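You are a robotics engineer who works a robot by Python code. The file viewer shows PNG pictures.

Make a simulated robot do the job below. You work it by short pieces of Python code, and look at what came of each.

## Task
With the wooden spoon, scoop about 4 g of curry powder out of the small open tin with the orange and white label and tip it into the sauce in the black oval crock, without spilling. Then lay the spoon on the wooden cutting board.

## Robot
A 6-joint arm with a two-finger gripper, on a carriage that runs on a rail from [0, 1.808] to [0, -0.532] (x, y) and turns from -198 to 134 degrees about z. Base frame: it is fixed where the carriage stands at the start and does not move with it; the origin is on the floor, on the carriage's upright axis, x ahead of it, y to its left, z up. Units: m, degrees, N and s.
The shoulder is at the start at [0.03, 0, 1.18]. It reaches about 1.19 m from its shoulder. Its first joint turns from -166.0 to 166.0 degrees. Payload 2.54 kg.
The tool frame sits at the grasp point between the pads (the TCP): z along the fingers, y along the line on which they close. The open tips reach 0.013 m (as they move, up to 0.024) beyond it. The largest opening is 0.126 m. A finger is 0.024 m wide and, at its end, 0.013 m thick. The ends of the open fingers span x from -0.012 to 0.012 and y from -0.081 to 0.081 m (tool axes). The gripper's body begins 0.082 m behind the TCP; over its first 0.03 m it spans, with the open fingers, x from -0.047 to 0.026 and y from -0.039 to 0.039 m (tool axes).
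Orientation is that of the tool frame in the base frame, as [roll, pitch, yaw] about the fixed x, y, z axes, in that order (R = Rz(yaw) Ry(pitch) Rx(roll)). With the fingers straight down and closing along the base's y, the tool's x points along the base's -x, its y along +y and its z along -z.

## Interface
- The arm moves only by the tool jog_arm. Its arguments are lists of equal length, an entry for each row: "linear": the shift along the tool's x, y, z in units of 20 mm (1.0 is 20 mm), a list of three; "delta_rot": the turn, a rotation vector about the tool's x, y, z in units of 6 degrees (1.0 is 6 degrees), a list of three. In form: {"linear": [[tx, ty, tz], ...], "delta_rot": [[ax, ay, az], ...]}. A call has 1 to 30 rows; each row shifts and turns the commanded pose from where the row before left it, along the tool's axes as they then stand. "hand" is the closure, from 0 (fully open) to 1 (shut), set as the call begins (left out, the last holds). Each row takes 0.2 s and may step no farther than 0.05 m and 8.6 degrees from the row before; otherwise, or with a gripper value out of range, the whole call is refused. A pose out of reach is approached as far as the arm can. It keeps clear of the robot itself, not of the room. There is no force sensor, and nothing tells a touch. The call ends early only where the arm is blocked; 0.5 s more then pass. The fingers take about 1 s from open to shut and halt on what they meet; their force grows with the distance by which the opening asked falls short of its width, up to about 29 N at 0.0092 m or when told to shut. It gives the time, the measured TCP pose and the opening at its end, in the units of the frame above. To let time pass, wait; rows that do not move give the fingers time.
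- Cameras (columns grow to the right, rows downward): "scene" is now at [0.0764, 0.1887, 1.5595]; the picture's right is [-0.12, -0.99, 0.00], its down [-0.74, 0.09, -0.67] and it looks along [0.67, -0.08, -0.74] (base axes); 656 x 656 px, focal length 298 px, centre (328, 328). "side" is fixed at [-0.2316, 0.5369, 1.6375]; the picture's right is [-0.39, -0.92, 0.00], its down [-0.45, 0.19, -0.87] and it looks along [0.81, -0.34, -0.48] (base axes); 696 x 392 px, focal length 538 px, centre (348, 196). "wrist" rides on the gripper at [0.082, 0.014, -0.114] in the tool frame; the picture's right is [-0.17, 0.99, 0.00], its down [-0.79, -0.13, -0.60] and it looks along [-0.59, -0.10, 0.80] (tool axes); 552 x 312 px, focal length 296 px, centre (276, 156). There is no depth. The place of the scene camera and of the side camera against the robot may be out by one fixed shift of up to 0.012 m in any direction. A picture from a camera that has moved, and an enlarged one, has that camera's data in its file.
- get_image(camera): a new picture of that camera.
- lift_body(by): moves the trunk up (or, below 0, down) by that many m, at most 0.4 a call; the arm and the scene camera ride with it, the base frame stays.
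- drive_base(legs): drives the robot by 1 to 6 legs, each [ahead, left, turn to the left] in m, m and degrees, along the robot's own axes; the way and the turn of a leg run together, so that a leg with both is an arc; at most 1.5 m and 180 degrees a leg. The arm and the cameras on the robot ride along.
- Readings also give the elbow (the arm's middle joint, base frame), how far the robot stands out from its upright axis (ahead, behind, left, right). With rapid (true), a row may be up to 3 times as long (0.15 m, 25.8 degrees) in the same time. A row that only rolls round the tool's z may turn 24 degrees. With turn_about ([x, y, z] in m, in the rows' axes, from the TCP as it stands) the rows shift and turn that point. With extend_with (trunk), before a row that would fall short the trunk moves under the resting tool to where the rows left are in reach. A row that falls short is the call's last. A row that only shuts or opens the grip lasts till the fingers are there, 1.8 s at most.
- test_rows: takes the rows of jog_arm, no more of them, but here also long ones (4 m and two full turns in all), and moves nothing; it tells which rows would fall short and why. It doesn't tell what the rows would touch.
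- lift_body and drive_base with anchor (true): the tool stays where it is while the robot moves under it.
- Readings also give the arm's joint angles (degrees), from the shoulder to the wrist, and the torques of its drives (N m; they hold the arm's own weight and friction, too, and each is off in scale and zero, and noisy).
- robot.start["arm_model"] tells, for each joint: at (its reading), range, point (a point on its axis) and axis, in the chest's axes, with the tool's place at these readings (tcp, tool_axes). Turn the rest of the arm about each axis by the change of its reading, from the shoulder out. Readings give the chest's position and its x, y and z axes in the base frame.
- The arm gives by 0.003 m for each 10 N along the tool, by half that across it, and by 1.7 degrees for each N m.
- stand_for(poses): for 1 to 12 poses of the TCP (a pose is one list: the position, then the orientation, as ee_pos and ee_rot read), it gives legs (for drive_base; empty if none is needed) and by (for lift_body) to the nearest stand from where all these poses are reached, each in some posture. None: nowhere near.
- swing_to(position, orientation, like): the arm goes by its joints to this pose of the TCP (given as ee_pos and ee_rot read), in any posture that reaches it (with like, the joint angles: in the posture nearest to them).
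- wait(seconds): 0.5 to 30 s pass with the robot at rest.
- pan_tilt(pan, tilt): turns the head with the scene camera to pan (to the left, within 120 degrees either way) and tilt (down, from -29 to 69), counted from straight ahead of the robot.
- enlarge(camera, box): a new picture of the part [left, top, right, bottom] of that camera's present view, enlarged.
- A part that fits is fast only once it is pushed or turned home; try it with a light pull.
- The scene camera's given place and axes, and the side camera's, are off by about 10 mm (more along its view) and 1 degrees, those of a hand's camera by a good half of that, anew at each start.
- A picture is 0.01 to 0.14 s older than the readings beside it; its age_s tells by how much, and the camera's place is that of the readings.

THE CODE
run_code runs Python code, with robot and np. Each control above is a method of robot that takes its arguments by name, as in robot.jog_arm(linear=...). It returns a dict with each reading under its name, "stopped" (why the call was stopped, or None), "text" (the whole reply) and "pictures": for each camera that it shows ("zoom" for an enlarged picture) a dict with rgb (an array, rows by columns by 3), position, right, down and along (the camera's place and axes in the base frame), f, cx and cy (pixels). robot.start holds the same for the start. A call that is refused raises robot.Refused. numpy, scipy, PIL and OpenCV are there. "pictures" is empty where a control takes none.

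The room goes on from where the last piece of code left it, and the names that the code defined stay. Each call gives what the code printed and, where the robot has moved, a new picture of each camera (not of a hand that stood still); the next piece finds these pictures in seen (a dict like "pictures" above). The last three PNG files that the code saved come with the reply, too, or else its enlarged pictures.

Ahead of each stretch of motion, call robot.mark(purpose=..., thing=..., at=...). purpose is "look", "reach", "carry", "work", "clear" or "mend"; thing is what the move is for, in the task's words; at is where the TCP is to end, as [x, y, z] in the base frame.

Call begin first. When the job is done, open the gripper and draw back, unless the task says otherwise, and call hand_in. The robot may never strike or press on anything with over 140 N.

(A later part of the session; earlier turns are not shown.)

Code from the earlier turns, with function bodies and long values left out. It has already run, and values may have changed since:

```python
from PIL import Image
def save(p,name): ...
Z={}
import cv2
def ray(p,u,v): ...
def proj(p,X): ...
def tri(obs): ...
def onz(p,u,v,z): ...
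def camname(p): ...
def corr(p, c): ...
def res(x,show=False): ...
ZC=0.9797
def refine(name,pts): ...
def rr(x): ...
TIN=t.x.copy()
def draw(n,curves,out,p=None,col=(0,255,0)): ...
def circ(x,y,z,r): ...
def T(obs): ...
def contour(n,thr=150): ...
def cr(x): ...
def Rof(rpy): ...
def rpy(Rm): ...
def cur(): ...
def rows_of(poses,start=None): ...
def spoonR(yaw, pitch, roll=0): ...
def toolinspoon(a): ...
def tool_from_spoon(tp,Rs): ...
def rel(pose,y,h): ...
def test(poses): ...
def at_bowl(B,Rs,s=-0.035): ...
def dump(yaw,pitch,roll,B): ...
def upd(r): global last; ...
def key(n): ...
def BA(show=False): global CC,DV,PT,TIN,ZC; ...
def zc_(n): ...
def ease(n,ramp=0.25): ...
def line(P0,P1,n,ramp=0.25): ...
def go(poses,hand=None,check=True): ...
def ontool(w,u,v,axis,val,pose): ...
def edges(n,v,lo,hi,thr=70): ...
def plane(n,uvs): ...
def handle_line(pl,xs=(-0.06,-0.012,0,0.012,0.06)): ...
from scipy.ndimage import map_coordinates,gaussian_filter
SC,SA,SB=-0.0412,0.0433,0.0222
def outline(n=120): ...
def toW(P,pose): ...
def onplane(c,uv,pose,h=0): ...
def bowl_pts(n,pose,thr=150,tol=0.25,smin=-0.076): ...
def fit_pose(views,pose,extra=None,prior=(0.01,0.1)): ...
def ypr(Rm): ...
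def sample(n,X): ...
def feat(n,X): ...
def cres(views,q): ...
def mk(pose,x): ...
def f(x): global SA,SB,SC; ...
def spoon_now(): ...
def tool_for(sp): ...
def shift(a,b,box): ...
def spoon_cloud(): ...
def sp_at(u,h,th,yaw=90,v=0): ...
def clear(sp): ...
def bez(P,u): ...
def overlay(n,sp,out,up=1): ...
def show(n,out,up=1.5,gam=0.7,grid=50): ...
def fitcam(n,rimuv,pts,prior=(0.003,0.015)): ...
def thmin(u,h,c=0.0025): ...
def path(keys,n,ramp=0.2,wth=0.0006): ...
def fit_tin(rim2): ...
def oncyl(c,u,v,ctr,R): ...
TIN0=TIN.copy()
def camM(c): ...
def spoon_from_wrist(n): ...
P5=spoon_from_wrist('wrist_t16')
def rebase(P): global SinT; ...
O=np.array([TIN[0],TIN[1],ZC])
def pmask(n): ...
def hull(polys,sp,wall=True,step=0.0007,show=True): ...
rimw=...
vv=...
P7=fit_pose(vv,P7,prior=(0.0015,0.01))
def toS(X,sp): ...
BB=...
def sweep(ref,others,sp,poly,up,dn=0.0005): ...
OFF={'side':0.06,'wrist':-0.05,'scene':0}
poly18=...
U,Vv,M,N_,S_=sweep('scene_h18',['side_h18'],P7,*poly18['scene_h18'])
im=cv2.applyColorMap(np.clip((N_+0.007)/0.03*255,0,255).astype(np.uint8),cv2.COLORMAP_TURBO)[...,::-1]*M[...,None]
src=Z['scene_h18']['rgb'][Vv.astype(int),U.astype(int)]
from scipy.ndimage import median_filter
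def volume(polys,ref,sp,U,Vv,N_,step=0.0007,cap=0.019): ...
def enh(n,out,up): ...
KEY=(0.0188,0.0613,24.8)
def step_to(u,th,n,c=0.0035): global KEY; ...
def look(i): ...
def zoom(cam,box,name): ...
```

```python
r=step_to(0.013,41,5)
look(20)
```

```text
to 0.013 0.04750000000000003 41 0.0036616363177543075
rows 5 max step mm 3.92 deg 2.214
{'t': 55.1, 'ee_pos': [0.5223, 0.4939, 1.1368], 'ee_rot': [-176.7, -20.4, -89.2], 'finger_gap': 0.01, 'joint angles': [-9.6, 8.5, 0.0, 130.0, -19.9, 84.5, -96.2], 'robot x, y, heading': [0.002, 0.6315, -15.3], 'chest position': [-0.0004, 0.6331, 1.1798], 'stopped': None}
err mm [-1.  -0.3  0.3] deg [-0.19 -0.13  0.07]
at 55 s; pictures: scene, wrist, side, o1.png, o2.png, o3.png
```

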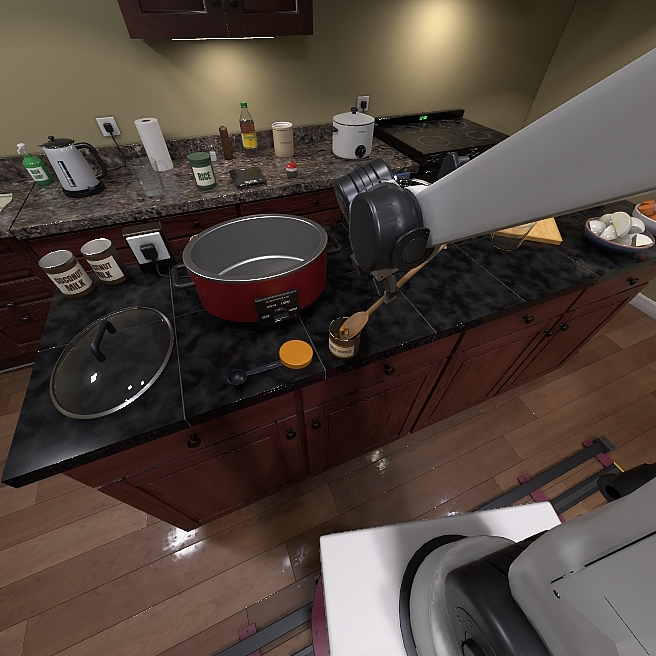

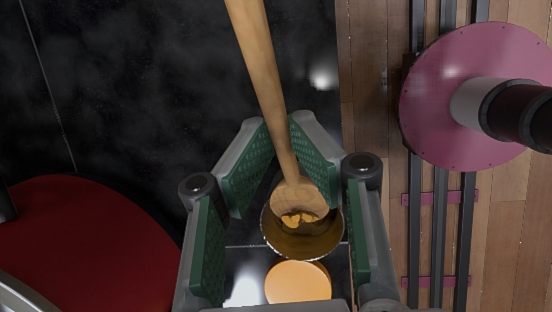

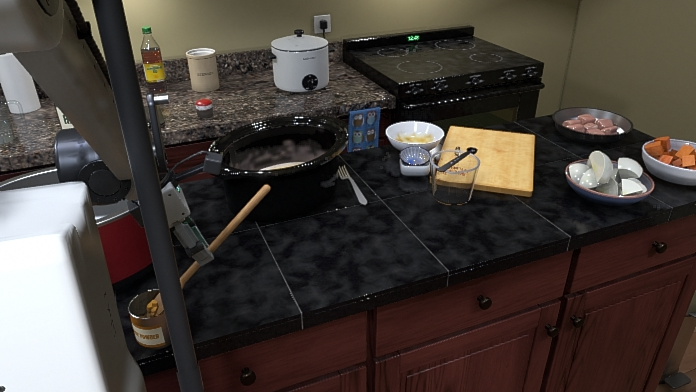

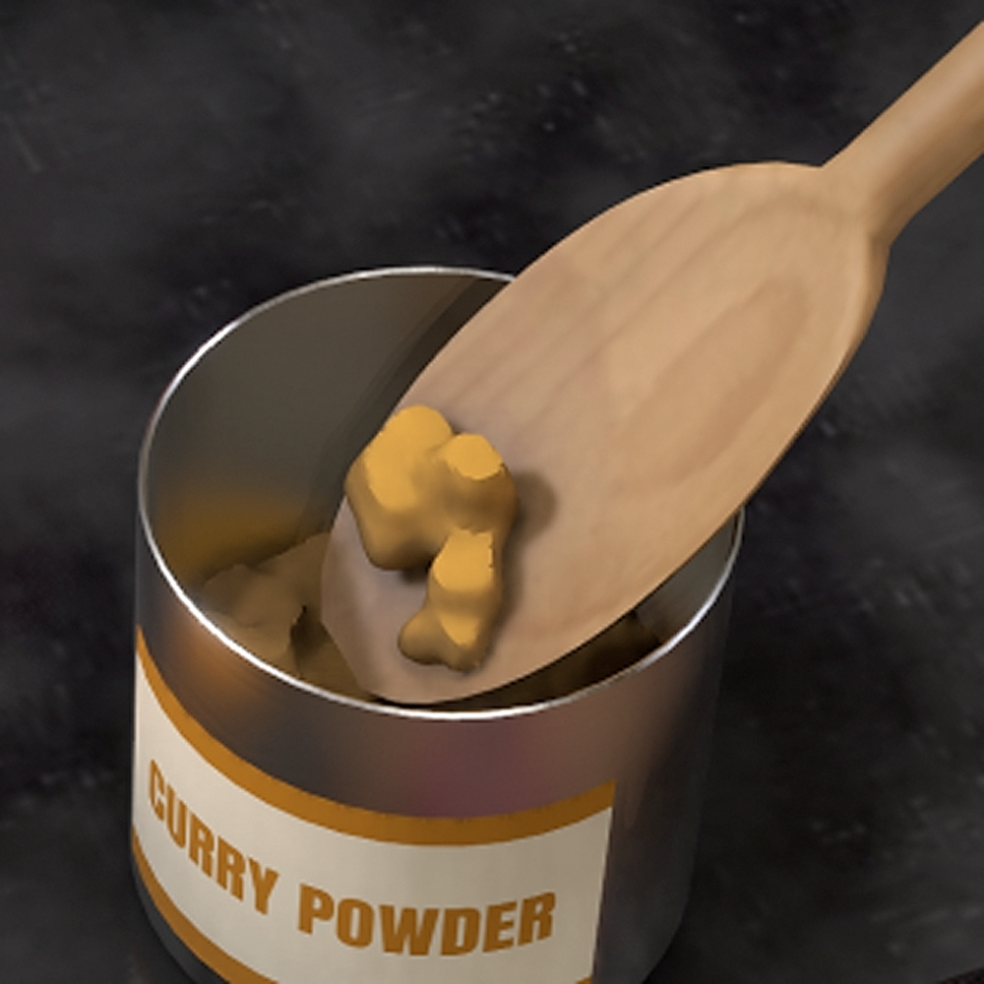

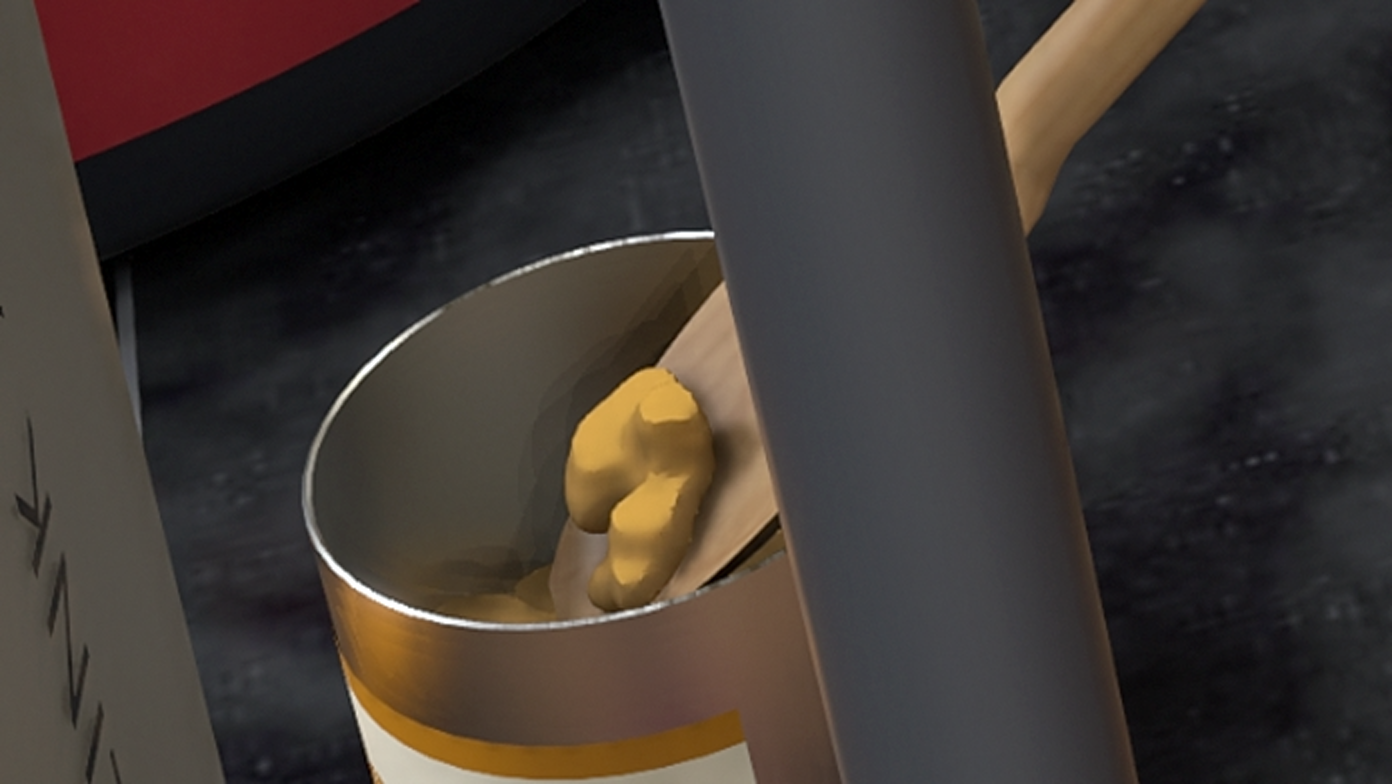

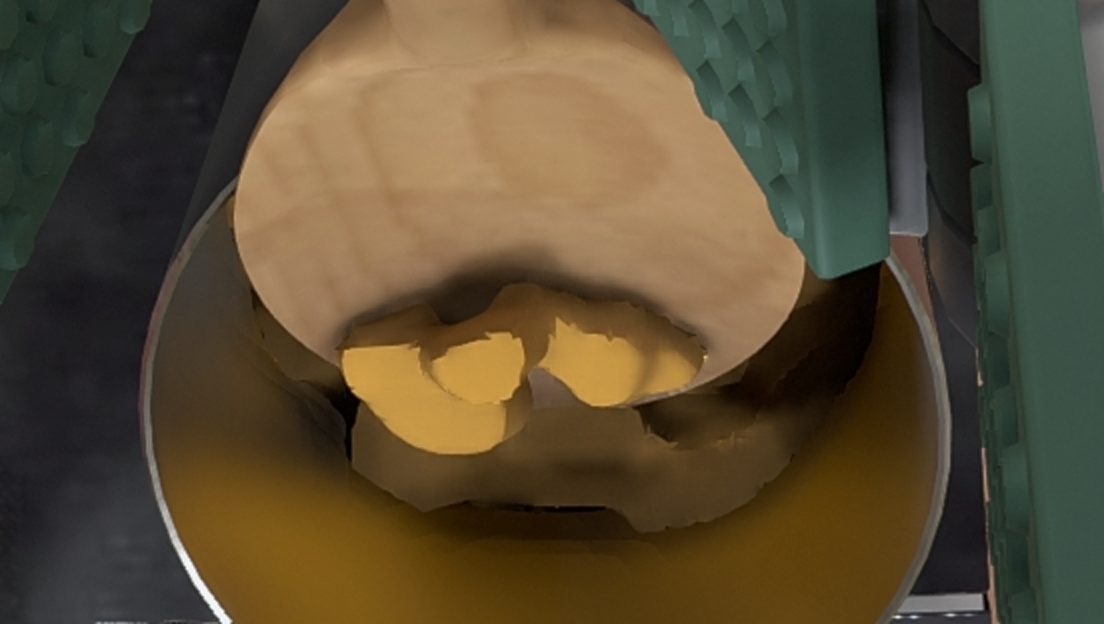

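```python
zoom('wrist',[250,185,355,270],'wrist_t20')
rimw=np.array([(232,182),(185,250),(152,335),(143,420),(160,510),(190,575),(225,620),(893,265),(935,345),(948,430),(935,520),(895,605)])/2
fitcam('wrist_h20',rimw,[])
P8=spoon_from_wrist('wrist_h20');print(P8[0]-O,ypr(P8[1]),spoon_now()[0]-O)
def wallpt(c,u,v,R=0.0343):
    o,d_=ray(c,u,v);ctr=TIN[:2];a=d_[:2]@d_[:2];b=2*d_[:2]@(o[:2]-ctr);cc=(o[:2]-ctr)@(o[:2]-ctr)-R*R;t_=(-b+np.sqrt(b*b-4*a*cc))/2/a;return ((o+d_*t_-O)*1e3).round(1)
print('now',[wallpt(zc_('wrist_h20'),u/2,v/2).tolist() for u,v in [(352,465),(425,510),(470,502),(610,508),(660,532),(740,505),(795,455),(860,370),(270,360)]])
print('scene',[wallpt(zc_('scene_h20'),u/1.5,v/1.5).tolist() for u,v in [(200,597),(235,565),(280,555),(325,535),(635,612)]])
Tn=TIN.copy();TIN[1]-=0.00256;O=np.array([TIN[0],TIN[1],ZC])
print('first scoop',[wallpt(zc_('wrist_t16'),u/2,v/2).tolist() for u,v in [(375,455),(430,485),(500,516),(590,516),(650,487),(705,440)]])
def onbowl(c,u,v,sp):
    h=0
    for _ in range(30):
        P=onplane(c,[u,v],sp,h)[0];h=0.6*h+0.4*(-0.0055*max(0,1-((P[0]-SC)/SA)**2-(P[1]/SB)**2))
    return (P*1e3).round(1).tolist()
print('contact line first',[onbowl(zc_('wrist_t16'),u/2,v/2,P5) for u,v in [(370,335),(450,315),(540,298),(620,318),(690,335)]])
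TIN[:]=TIN0;O=np.array([TIN[0],TIN[1],ZC])
print('start',[wallpt(zc_('wrist_r15'),u/2,v/2).tolist() for u,v in [(348,190),(368,270),(420,335),(480,365),(550,371),(630,342),(685,280),(708,200)]])
TIN[:]=Tn;O=np.array([TIN[0],TIN[1],ZC])
show('wrist_t20','o1.png',2.2,0.55)
```

```text
wrist_h20 [ 0.0001 -0.001  -0.0016] [-0.0745 -0.2466 -0.0961] [ 0.6 -0.3 -0.4  0.1  0.2  0.3 -0.6 -1.2  0.5  0.5  0.1 -0.3  0.  -0.3 -0.5 -0.1 -0.3 -0.1]
[-0.0009  0.0124  0.0459] [89.7489 40.9888 -0.8842] [-0.0008  0.0124  0.0475]
now [[23.5, 25.0, 31.6], [16.2, 30.2, 32.4], [12.0, 32.1, 28.1], [-2.7, 34.2, 27.1], [-8.0, 33.3, 33.5], [-16.5, 30.1, 34.3], [-22.5, 25.9, 32.0], [-29.7, 17.2, 30.9], [31.3, 14.0, 28.2]]
scene [[29.5, 17.5, 25.4], [32.3, 11.5, 26.0], [34.0, 4.3, 23.0], [34.2, -2.0, 24.0], [7.9, -33.4, 23.5]]
first scoop [[23.6, 24.8, 35.4], [16.7, 30.0, 34.1], [7.1, 33.6, 37.8], [-5.1, 33.9, 38.8], [-13.4, 31.6, 35.6], [-21.3, 26.9, 31.9]]
contact line first [[-29.0, -22.6, -0.2], [-26.1, -11.6, -3.5], [-26.8, 1.2, -4.9], [-22.0, 11.9, -3.0], [-21.7, 21.3, -0.0]]
start [[34.3, -0.2, 22.9], [30.9, 14.8, 23.6], [21.3, 26.9, 25.0], [10.6, 32.6, 22.7], [-2.3, 34.2, 19.9], [-17.5, 29.5, 19.4], [-28.7, 18.8, 17.1], [-34.0, 4.4, 26.8]]
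at 56 s; pictures: o1.png
```

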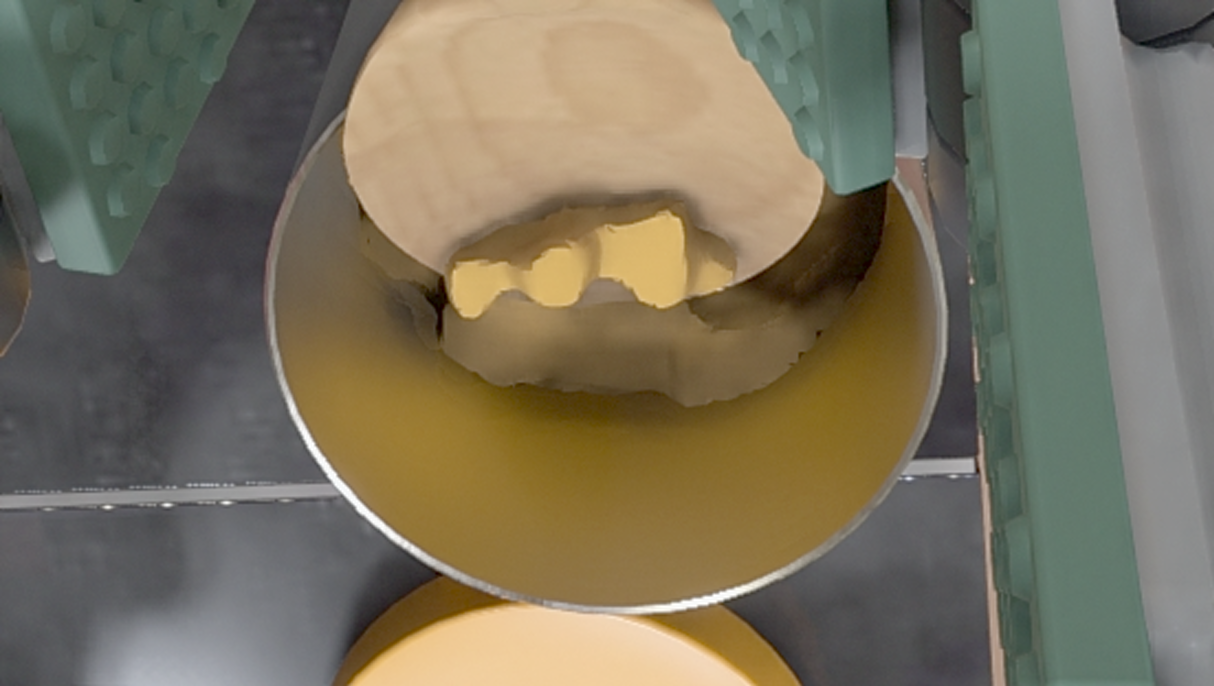

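```python
rebase(P8)
keys=[(0.0124,0.0459,41.0),(0.0135,0.038,48),(0.017,0.029,52),(0.0225,0.0215,52),(0.0285,0.016,50.5)]
pp=path(keys,12,0.3)
print([tuple((np.array(clear(sp_at(*k))[:2])*1e3).round(1).tolist()) for k in pp])
assert min(clear(sp_at(*k))[1] for k in pp)>0.002
poses=[tool_for(sp_at(*k)) for k in pp]
robot.mark(purpose='work',thing='scoop curry powder with the wooden spoon',at=poses[-1][0].tolist())
r=go(poses)
zoom('scene',[310,290,390,370],'scene_t21')
zoom('side',[105,260,215,355],'side_t21')
zoom('wrist',[245,160,365,260],'wrist_t21')
sp=spoon_now();print(sp[0]-O,ypr(sp[1]))
overlay('scene_t21',sp,'o1.png',1.5);overlay('side_t21',sp,'o2.png',2);show('wrist_t21','o3.png',2)
```

```text
[(15.1, 2.4), (15.1, 2.8), (14.5, 3.1), (13.6, 3.2), (12.7, 3.6), (12.0, 4.1), (11.4, 4.2), (11.0, 4.2), (10.4, 4.4), (8.0, 4.0), (6.2, 3.7), (5.5, 3.5)]
rows 12 max step mm 5.9799999999999995 deg 2.646
{'t': 59.1, 'ee_pos': [0.5246, 0.5307, 1.122], 'ee_rot': [-177.6, -29.7, -89.5], 'finger_gap': 0.01, 'joint angles': [-18.0, 11.9, 0.0, 134.9, -29.9, 88.6, -88.2], 'robot x, y, heading': [0.002, 0.6315, -15.3], 'chest position': [-0.0005, 0.633, 1.1798], 'stopped': None}
err mm [ 0.7  1.3 -0. ] deg [ 0.2   0.05 -0.3 ]
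[0.0011 0.0302 0.0162] [89.7536 50.3006  0.0735]
at 59 s; pictures: scene, wrist, side, o1.png, o2.png, o3.png
```

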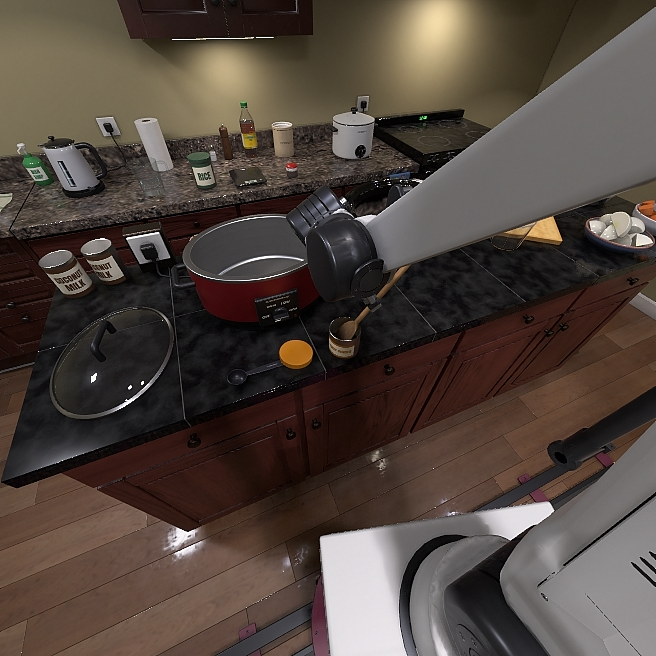

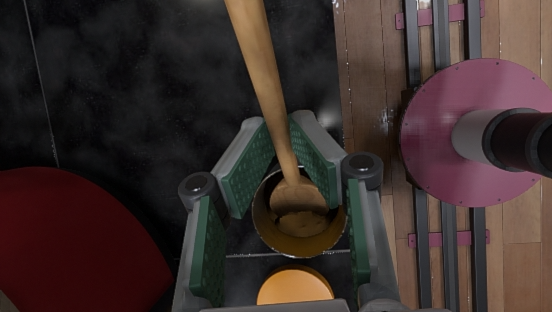

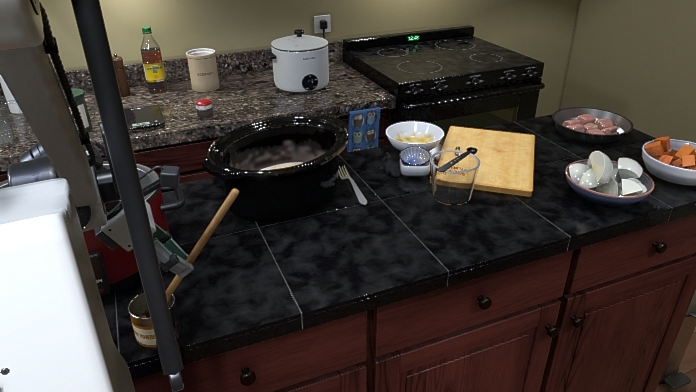

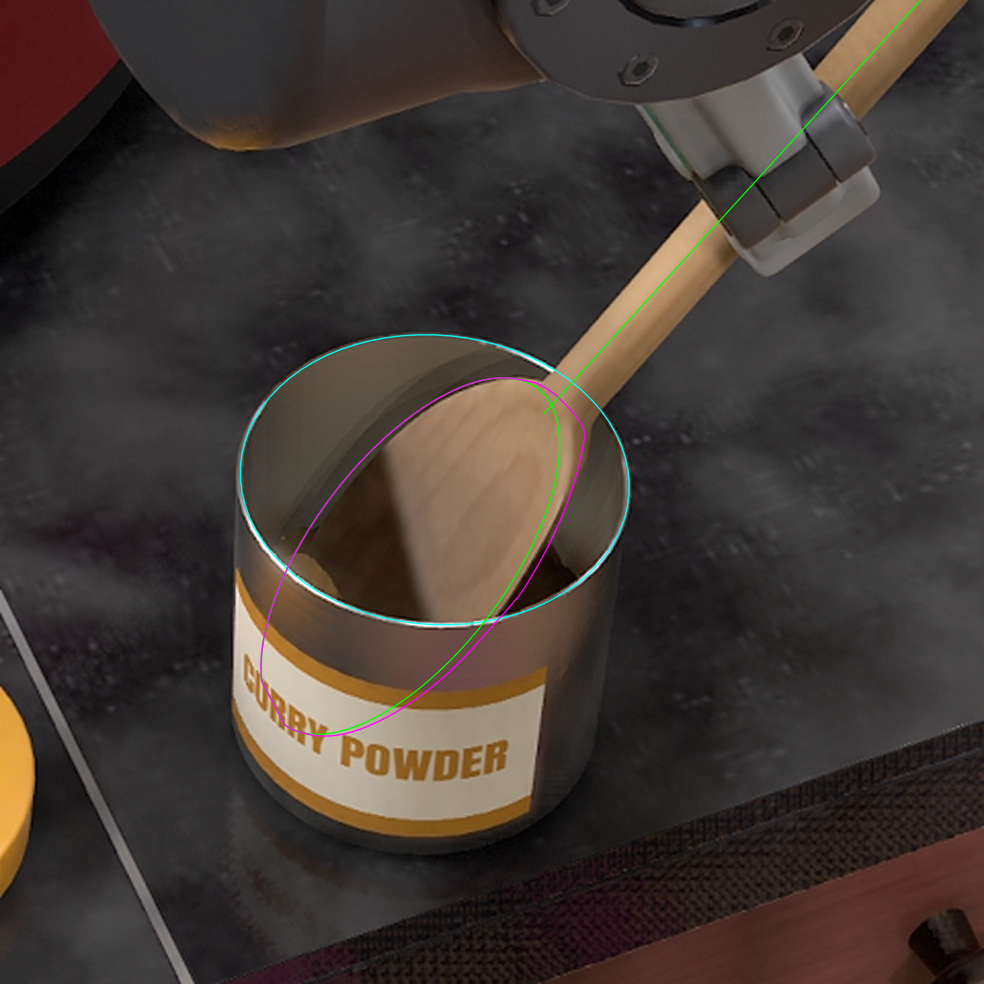

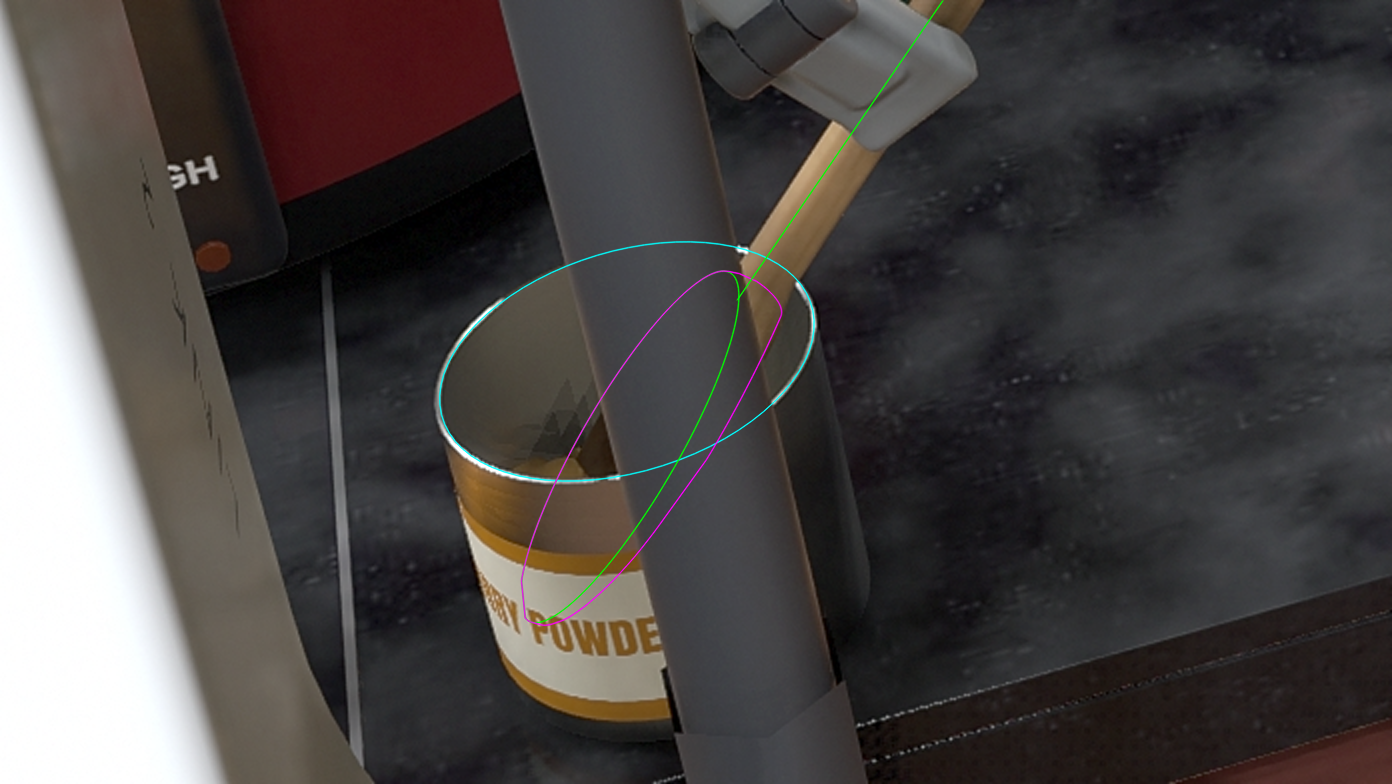

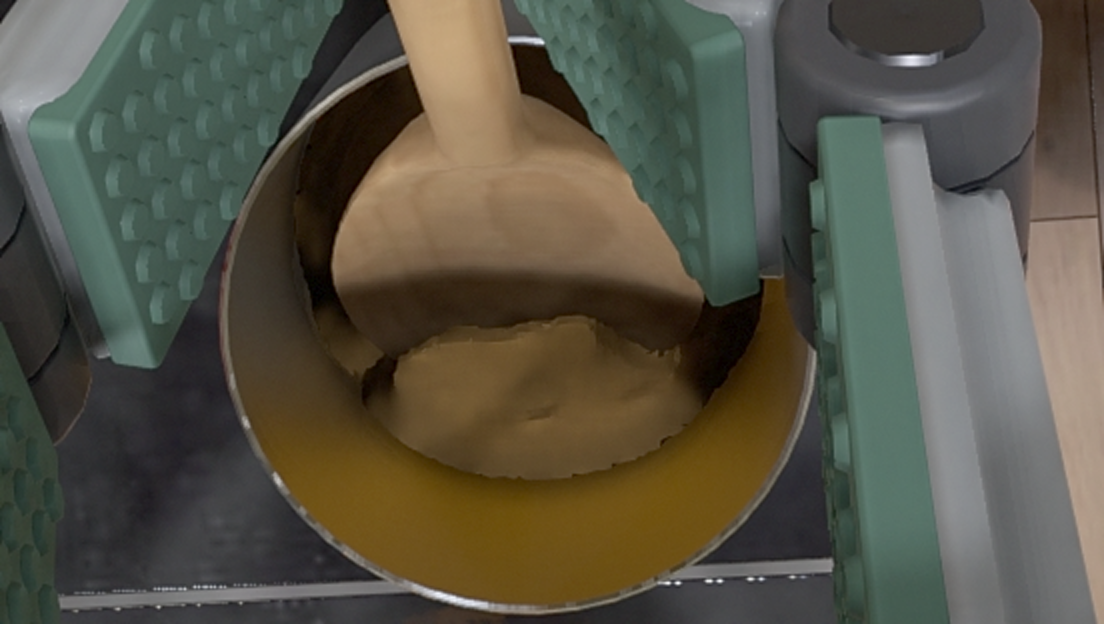

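```python
rimw=np.array([(224,320),(236,230),(280,145),(340,90),(405,58),(525,40),(238,405),(280,490),(340,553),(420,596),(520,611),(620,598),(720,543),(785,455),(812,365)])/2
rim2={'side_t21':np.array([(438,400),(450,352),(490,308),(742,249),(800,287),(815,322),(805,362),(778,400),(615,478),(560,481),(500,472),(460,445)])/2}
xy=fit_tin(rim2);TIN[:2]+=0.6*(xy-TIN[:2]);O=np.array([TIN[0],TIN[1],ZC])
fitcam('wrist_t21',rimw,[])
P9=spoon_from_wrist('wrist_t21');print(P9[0]-O,ypr(P9[1]),spoon_now()[0]-O,np.array(clear(P9))*1e3)
print('wall',[wallpt(zc_('wrist_t21'),u/2,v/2).tolist() for u,v in [(380,420),(430,456),(490,476),(560,478),(640,458),(700,410)]])
print('contact',[onbowl(zc_('wrist_t21'),u/2,v/2,P9) for u,v in [(398,360),(450,328),(510,325),(570,317),(630,340),(675,352)]])
def wedge(sp,hw,hc):
    s_,l_=np.meshgrid(np.arange(-0.05,0,0.0005),np.arange(-0.025,0.025,0.0005));r2=((s_-SC)/SA)**2+(l_/SB)**2;m=r2<1
    X=toW(np.stack([s_,l_,-0.0055*(1-r2)],-1)[m],sp)-O;u=X[:,1]
    top=np.interp(u,[hc[0],hc[0]+0.008,0.034],[hc[1],hw,hw]);return np.clip(top-X[:,2],0,1).sum()*0.0005**2*np.cos(np.radians(ypr(sp[1])[1]))*1e6
P5s=(P5[0]+[0,0.0026,0],P5[1])
print('first',wedge(P5s,0.038,(0.007,0.0275)))
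for dh in (0,-0.002,-0.004): print(dh,wedge((P9[0]+[0,0,dh],P9[1]),0.032,(0.012,0.029)))
```

```text
tin shift mm [0.1039 0.2244] rms 0.3072388586791094
wrist_t21 [-0.0005  0.0006 -0.0008] [ 0.5452 -0.1866 -0.0577] [-1.1 -0.2  0.7  0.5 -0.   0.1 -1.   0.   1.1  1.  -0.7 -0.1  0.4 -0.6 -0.2 -0.2  0.2 -0.3  0.6 -0.2 -0.1]
[0.     0.0279 0.0157] [89.7207 50.9254  0.0026] [0.001  0.0301 0.0162] [ 6.0693  3.4896 13.7885]
wall [[23.8, 24.7, 30.0], [16.9, 29.8, 31.8], [8.6, 33.2, 32.1], [-1.3, 34.3, 31.7], [-12.8, 31.8, 32.2], [-21.8, 26.5, 29.2]]
contact [[-18.9, -20.2, -0.1], [-22.4, -12.1, -3.0], [-19.7, -3.8, -4.0], [-21.1, 4.9, -4.1], [-16.0, 12.9, -2.0], [-15.5, 19.1, -0.0]]
first 8.621184150647029
0 2.9933571358468467
-0.002 3.8305817731063256
-0.004 4.80288912563941
at 59 s; pictures: none, as the robot has not moved
```

```python
rebase(P9)
keys=[(0.0279,0.0157,50.9),(0.0215,0.0165,57),(0.0168,0.0138,62),(0.018,0.0095,61.7),(0.023,0.0087,58),(0.0285,0.009,53.9)]
pp=path(keys,14,0.25)
print([tuple((np.array(clear(sp_at(*k)))*1e3).round(1).tolist()) for k in pp])
assert min(clear(sp_at(*k))[1] for k in pp)>0.002
poses=[tool_for(sp_at(*k)) for k in pp]
robot.mark(purpose='work',thing='scoop curry powder with the wooden spoon',at=poses[-1][0].tolist())
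r=go(poses)
zoom('scene',[310,290,390,370],'scene_t22')
zoom('side',[105,260,215,355],'side_t22')
zoom('wrist',[245,160,365,260],'wrist_t22')
sp=spoon_now();print(sp[0]-O,ypr(sp[1]))
overlay('scene_t22',sp,'o1.png',1.5);overlay('side_t22',sp,'o2.png',2);show('wrist_t22','o3.png',2)
```

```text
[(6.7, 3.8, 14.0), (8.1, 4.7, 14.4), (10.0, 5.9, 14.7), (10.6, 7.0, 14.8), (10.7, 8.0, 14.5), (10.8, 8.4, 13.2), (10.8, 7.8, 11.3), (10.7, 6.9, 8.4), (10.6, 6.7, 7.6), (10.5, 5.9, 7.2), (9.6, 5.3, 7.1), (7.5, 5.3, 7.1), (6.1, 5.5, 7.2), (5.5, 5.6, 7.2)]
rows 14 max step mm 4.14 deg 2.508
{'t': 62.4, 'ee_pos': [0.5248, 0.5381, 1.1188], 'ee_rot': [-177.7, -33.2, -88.9], 'finger_gap': 0.01, 'joint angles': [-20.2, 13.2, 0.0, 136.4, -33.1, 89.8, -86.8], 'robot x, y, heading': [0.002, 0.6315, -15.3], 'chest position': [-0.0003, 0.633, 1.1798], 'stopped': None}
err mm [-0.2  0.3 -0.5] deg [-0.53  0.04  0.27]
[-0.0006  0.0276  0.0079] [90.3178 54.4263  0.0647]
at 63 s; pictures: scene, wrist, side, o1.png, o2.png, o3.png
```

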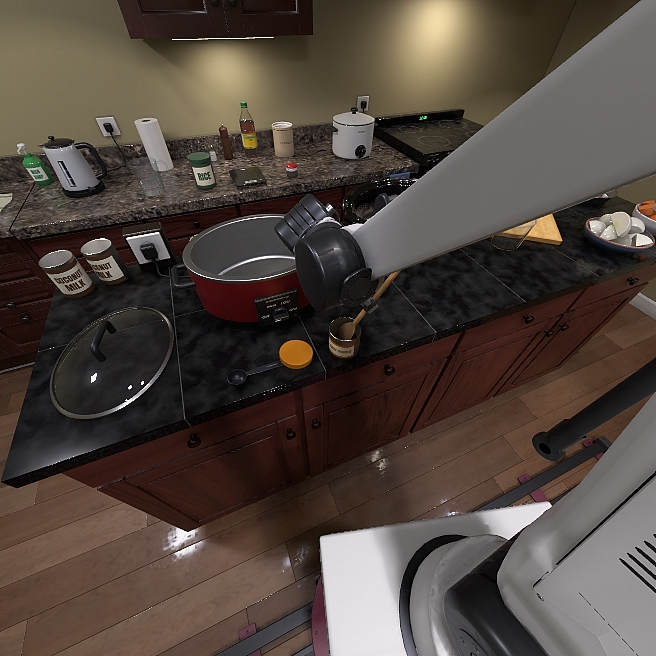

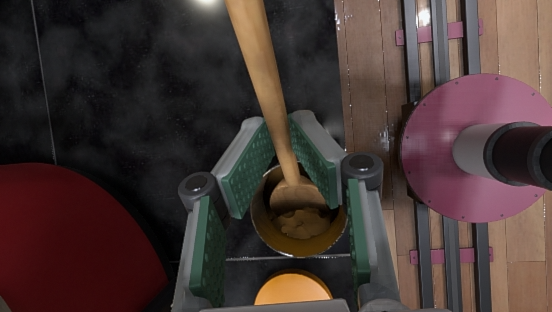

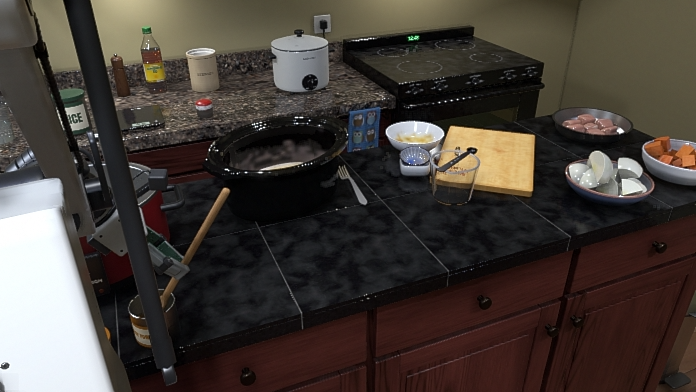

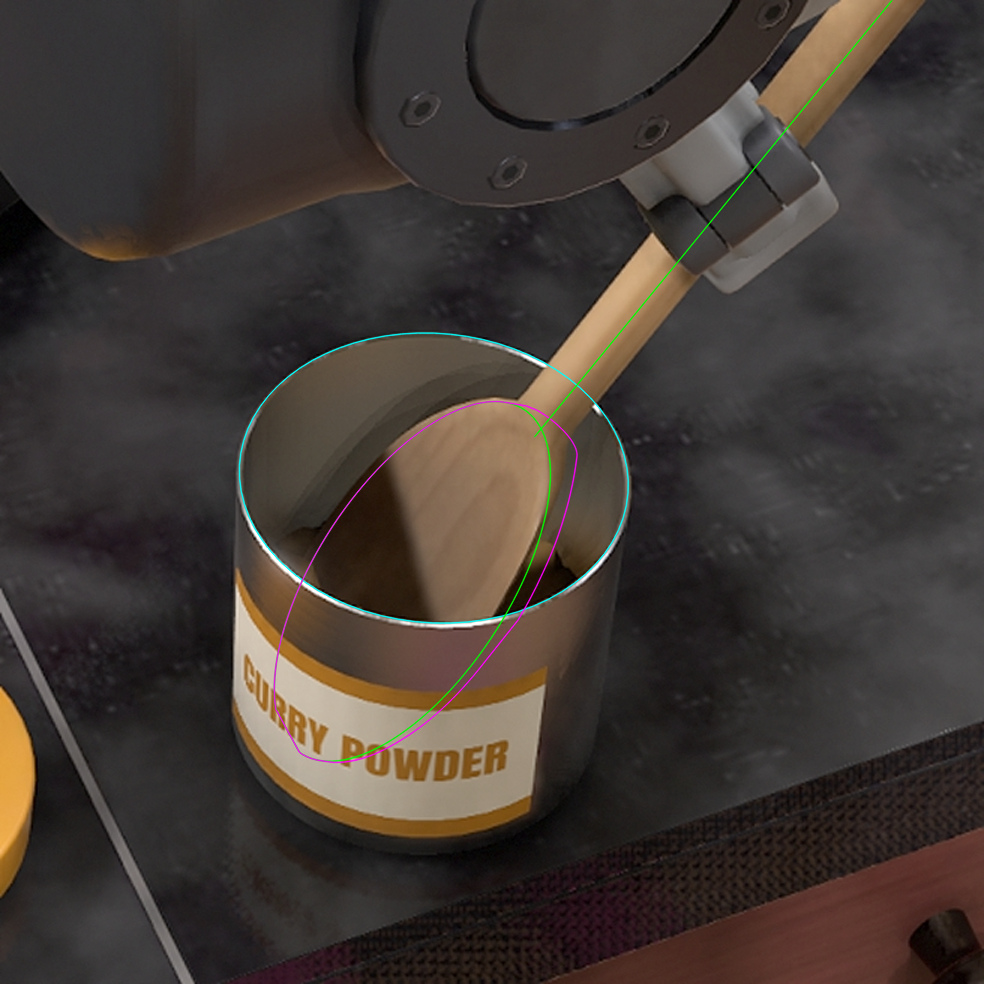

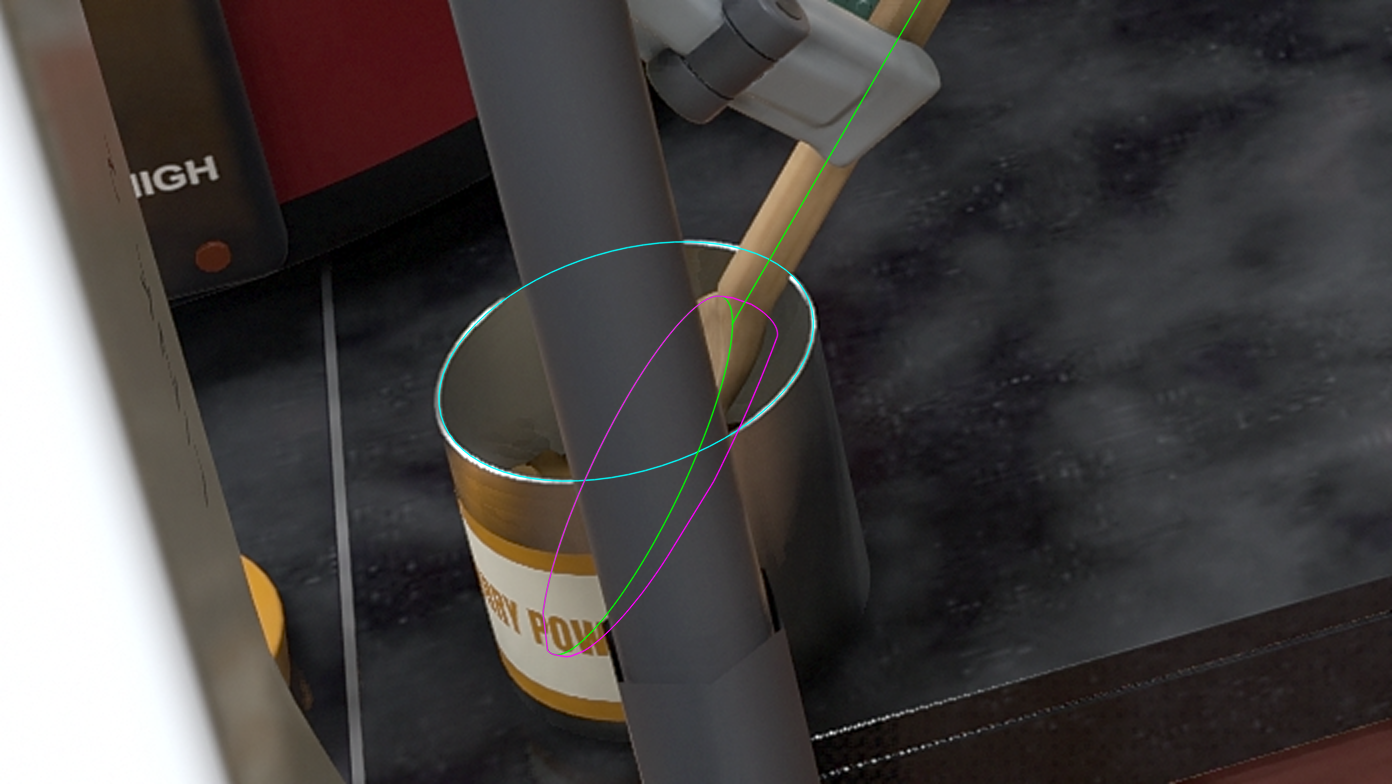

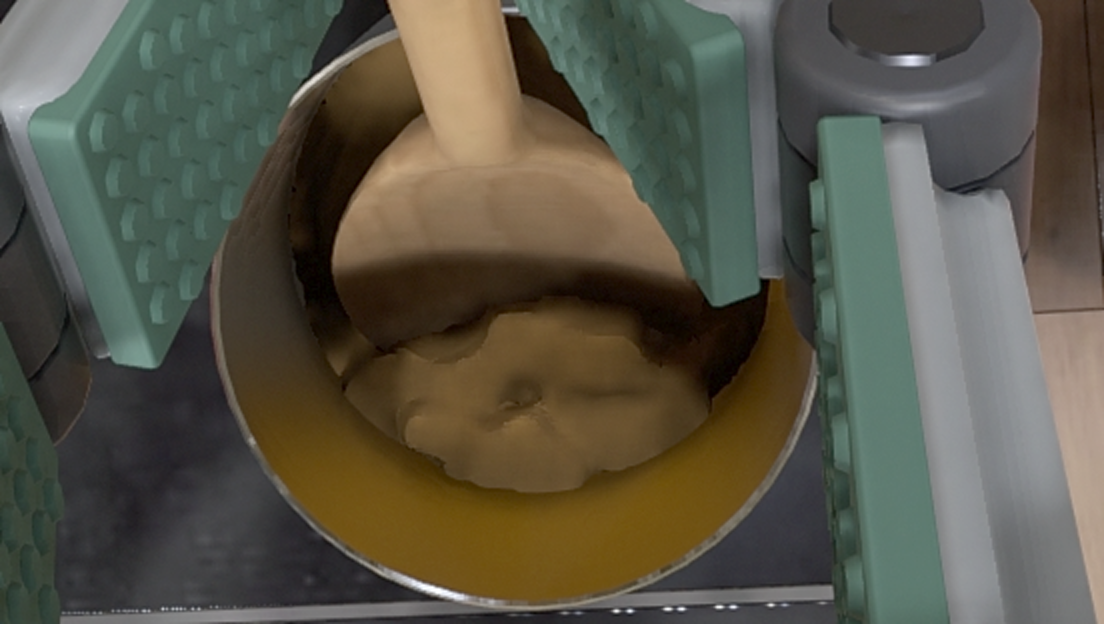

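```python
rimw=np.array([(215,310),(225,230),(295,100),(340,62),(395,35),(232,400),(275,485),(340,550),(420,590),(520,608),(620,594),(720,537),(788,450),(812,375)])/2
fitcam('wrist_t22',rimw,[])
P10=spoon_from_wrist('wrist_t22');print(P10[0]-O,ypr(P10[1]),spoon_now()[0]-O,np.array(clear(P10))*1e3)
print('wall',[wallpt(zc_('wrist_t22'),u/2,v/2).tolist() for u,v in [(346,390),(400,440),(450,475),(530,490),(590,480),(640,462),(708,412)]])
print('contact',[onbowl(zc_('wrist_t22'),u/2,v/2,P10) for u,v in [(385,348),(450,328),(500,310),(560,297),(630,310),(665,340)]])
print(wedge(P10,0.0345,(0.009,0.028)))
```

```text
wrist_t22 [-0.0003 -0.0004 -0.0013] [ 0.5205 -0.1967 -0.0602] [-0.5 -0.8  0.5  0.7 -0.1 -0.7  0.4  0.8 -0.1 -0.2  0.3  0.1  0.  -0.7 -0.1 -0.1 -0.4  0.6 -0.2 -0.1]
[-0.      0.0282  0.0097] [90.504  54.0663  0.3469] [-0.0006  0.0276  0.0079] [5.8098 5.5495 7.9632]
wall [[27.7, 20.2, 27.8], [20.5, 27.5, 29.0], [13.4, 31.6, 32.9], [2.5, 34.2, 33.1], [-5.8, 33.8, 31.4], [-12.9, 31.8, 30.9], [-22.8, 25.7, 29.7]]
contact [[-23.6, -21.3, -0.2], [-22.4, -12.1, -3.0], [-24.4, -4.7, -4.4], [-27.0, 4.0, -4.8], [-24.9, 13.4, -3.0], [-18.2, 17.8, -0.9]]
6.44367091908842
at 63 s; pictures: none, as the robot has not moved
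```

```python
rebase(P10)
keys=[(0.0282,0.0097,54.1)]+[(u,h,thmin(u,h,0.003)) for u,h in [(0.029,0.016),(0.0297,0.026),(0.030,0.036),(0.030,0.046),(0.029,0.055),(0.0245,0.0615),(0.0185,0.0645)]]
print(np.array(keys))
pp=path(keys,26,0.2)
print([tuple((np.array(clear(sp_at(*k))[:2])*1e3).round(1).tolist()) for k in pp])
assert min(clear(sp_at(*k))[1] for k in pp)>0.002
poses=[tool_for(sp_at(*k)) for k in pp]
robot.mark(purpose='work',thing='scoop curry powder with the wooden spoon',at=poses[-1][0].tolist())
r=go(poses);KEY=keys[-1]
look(23)
```

```text
[[ 0.0282  0.0097 54.1   ]
 [ 0.029   0.016  49.8877]
 [ 0.0297  0.026  44.6582]
 [ 0.03    0.036  38.7646]
 [ 0.03    0.046  32.1033]
 [ 0.029   0.055  25.6702]
 [ 0.0245  0.0615 21.7896]
 [ 0.0185  0.0645 20.6274]]
[(5.8, 5.3), (5.6, 4.7), (5.4, 3.8), (5.1, 3.1), (4.9, 2.9), (4.7, 2.8), (4.5, 3.0), (4.4, 3.0), (4.3, 3.0), (4.2, 3.0), (4.1, 3.0), (4.1, 3.0), (4.1, 3.0), (4.1, 3.0), (4.1, 3.0), (4.1, 3.0), (4.3, 3.0), (4.7, 2.9), (5.1, 3.0), (6.2, 3.1), (8.0, 3.0), (9.9, 3.0), (11.8, 2.9), (13.6, 2.9), (14.0, 3.1), (14.1, 3.0)]
rows 26 max step mm 3.5999999999999996 deg 1.9620000000000002
{'t': 68.1, 'ee_pos': [0.5243, 0.4701, 1.1128], 'ee_rot': [-176.8, 0.6, -89.5], 'finger_gap': 0.01, 'joint angles': [2.7, 12.3, 0.0, 130.8, 1.5, 87.3, -108.6], 'robot x, y, heading': [0.002, 0.6315, -15.3], 'chest position': [-0.0004, 0.6331, 1.1798], 'stopped': None}
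err mm [ 0.2 -0.3  0.4] deg [ 0.37 -0.24 -0.12]
at 68 s; pictures: scene, wrist, side, o1.png, o2.png, o3.png
```

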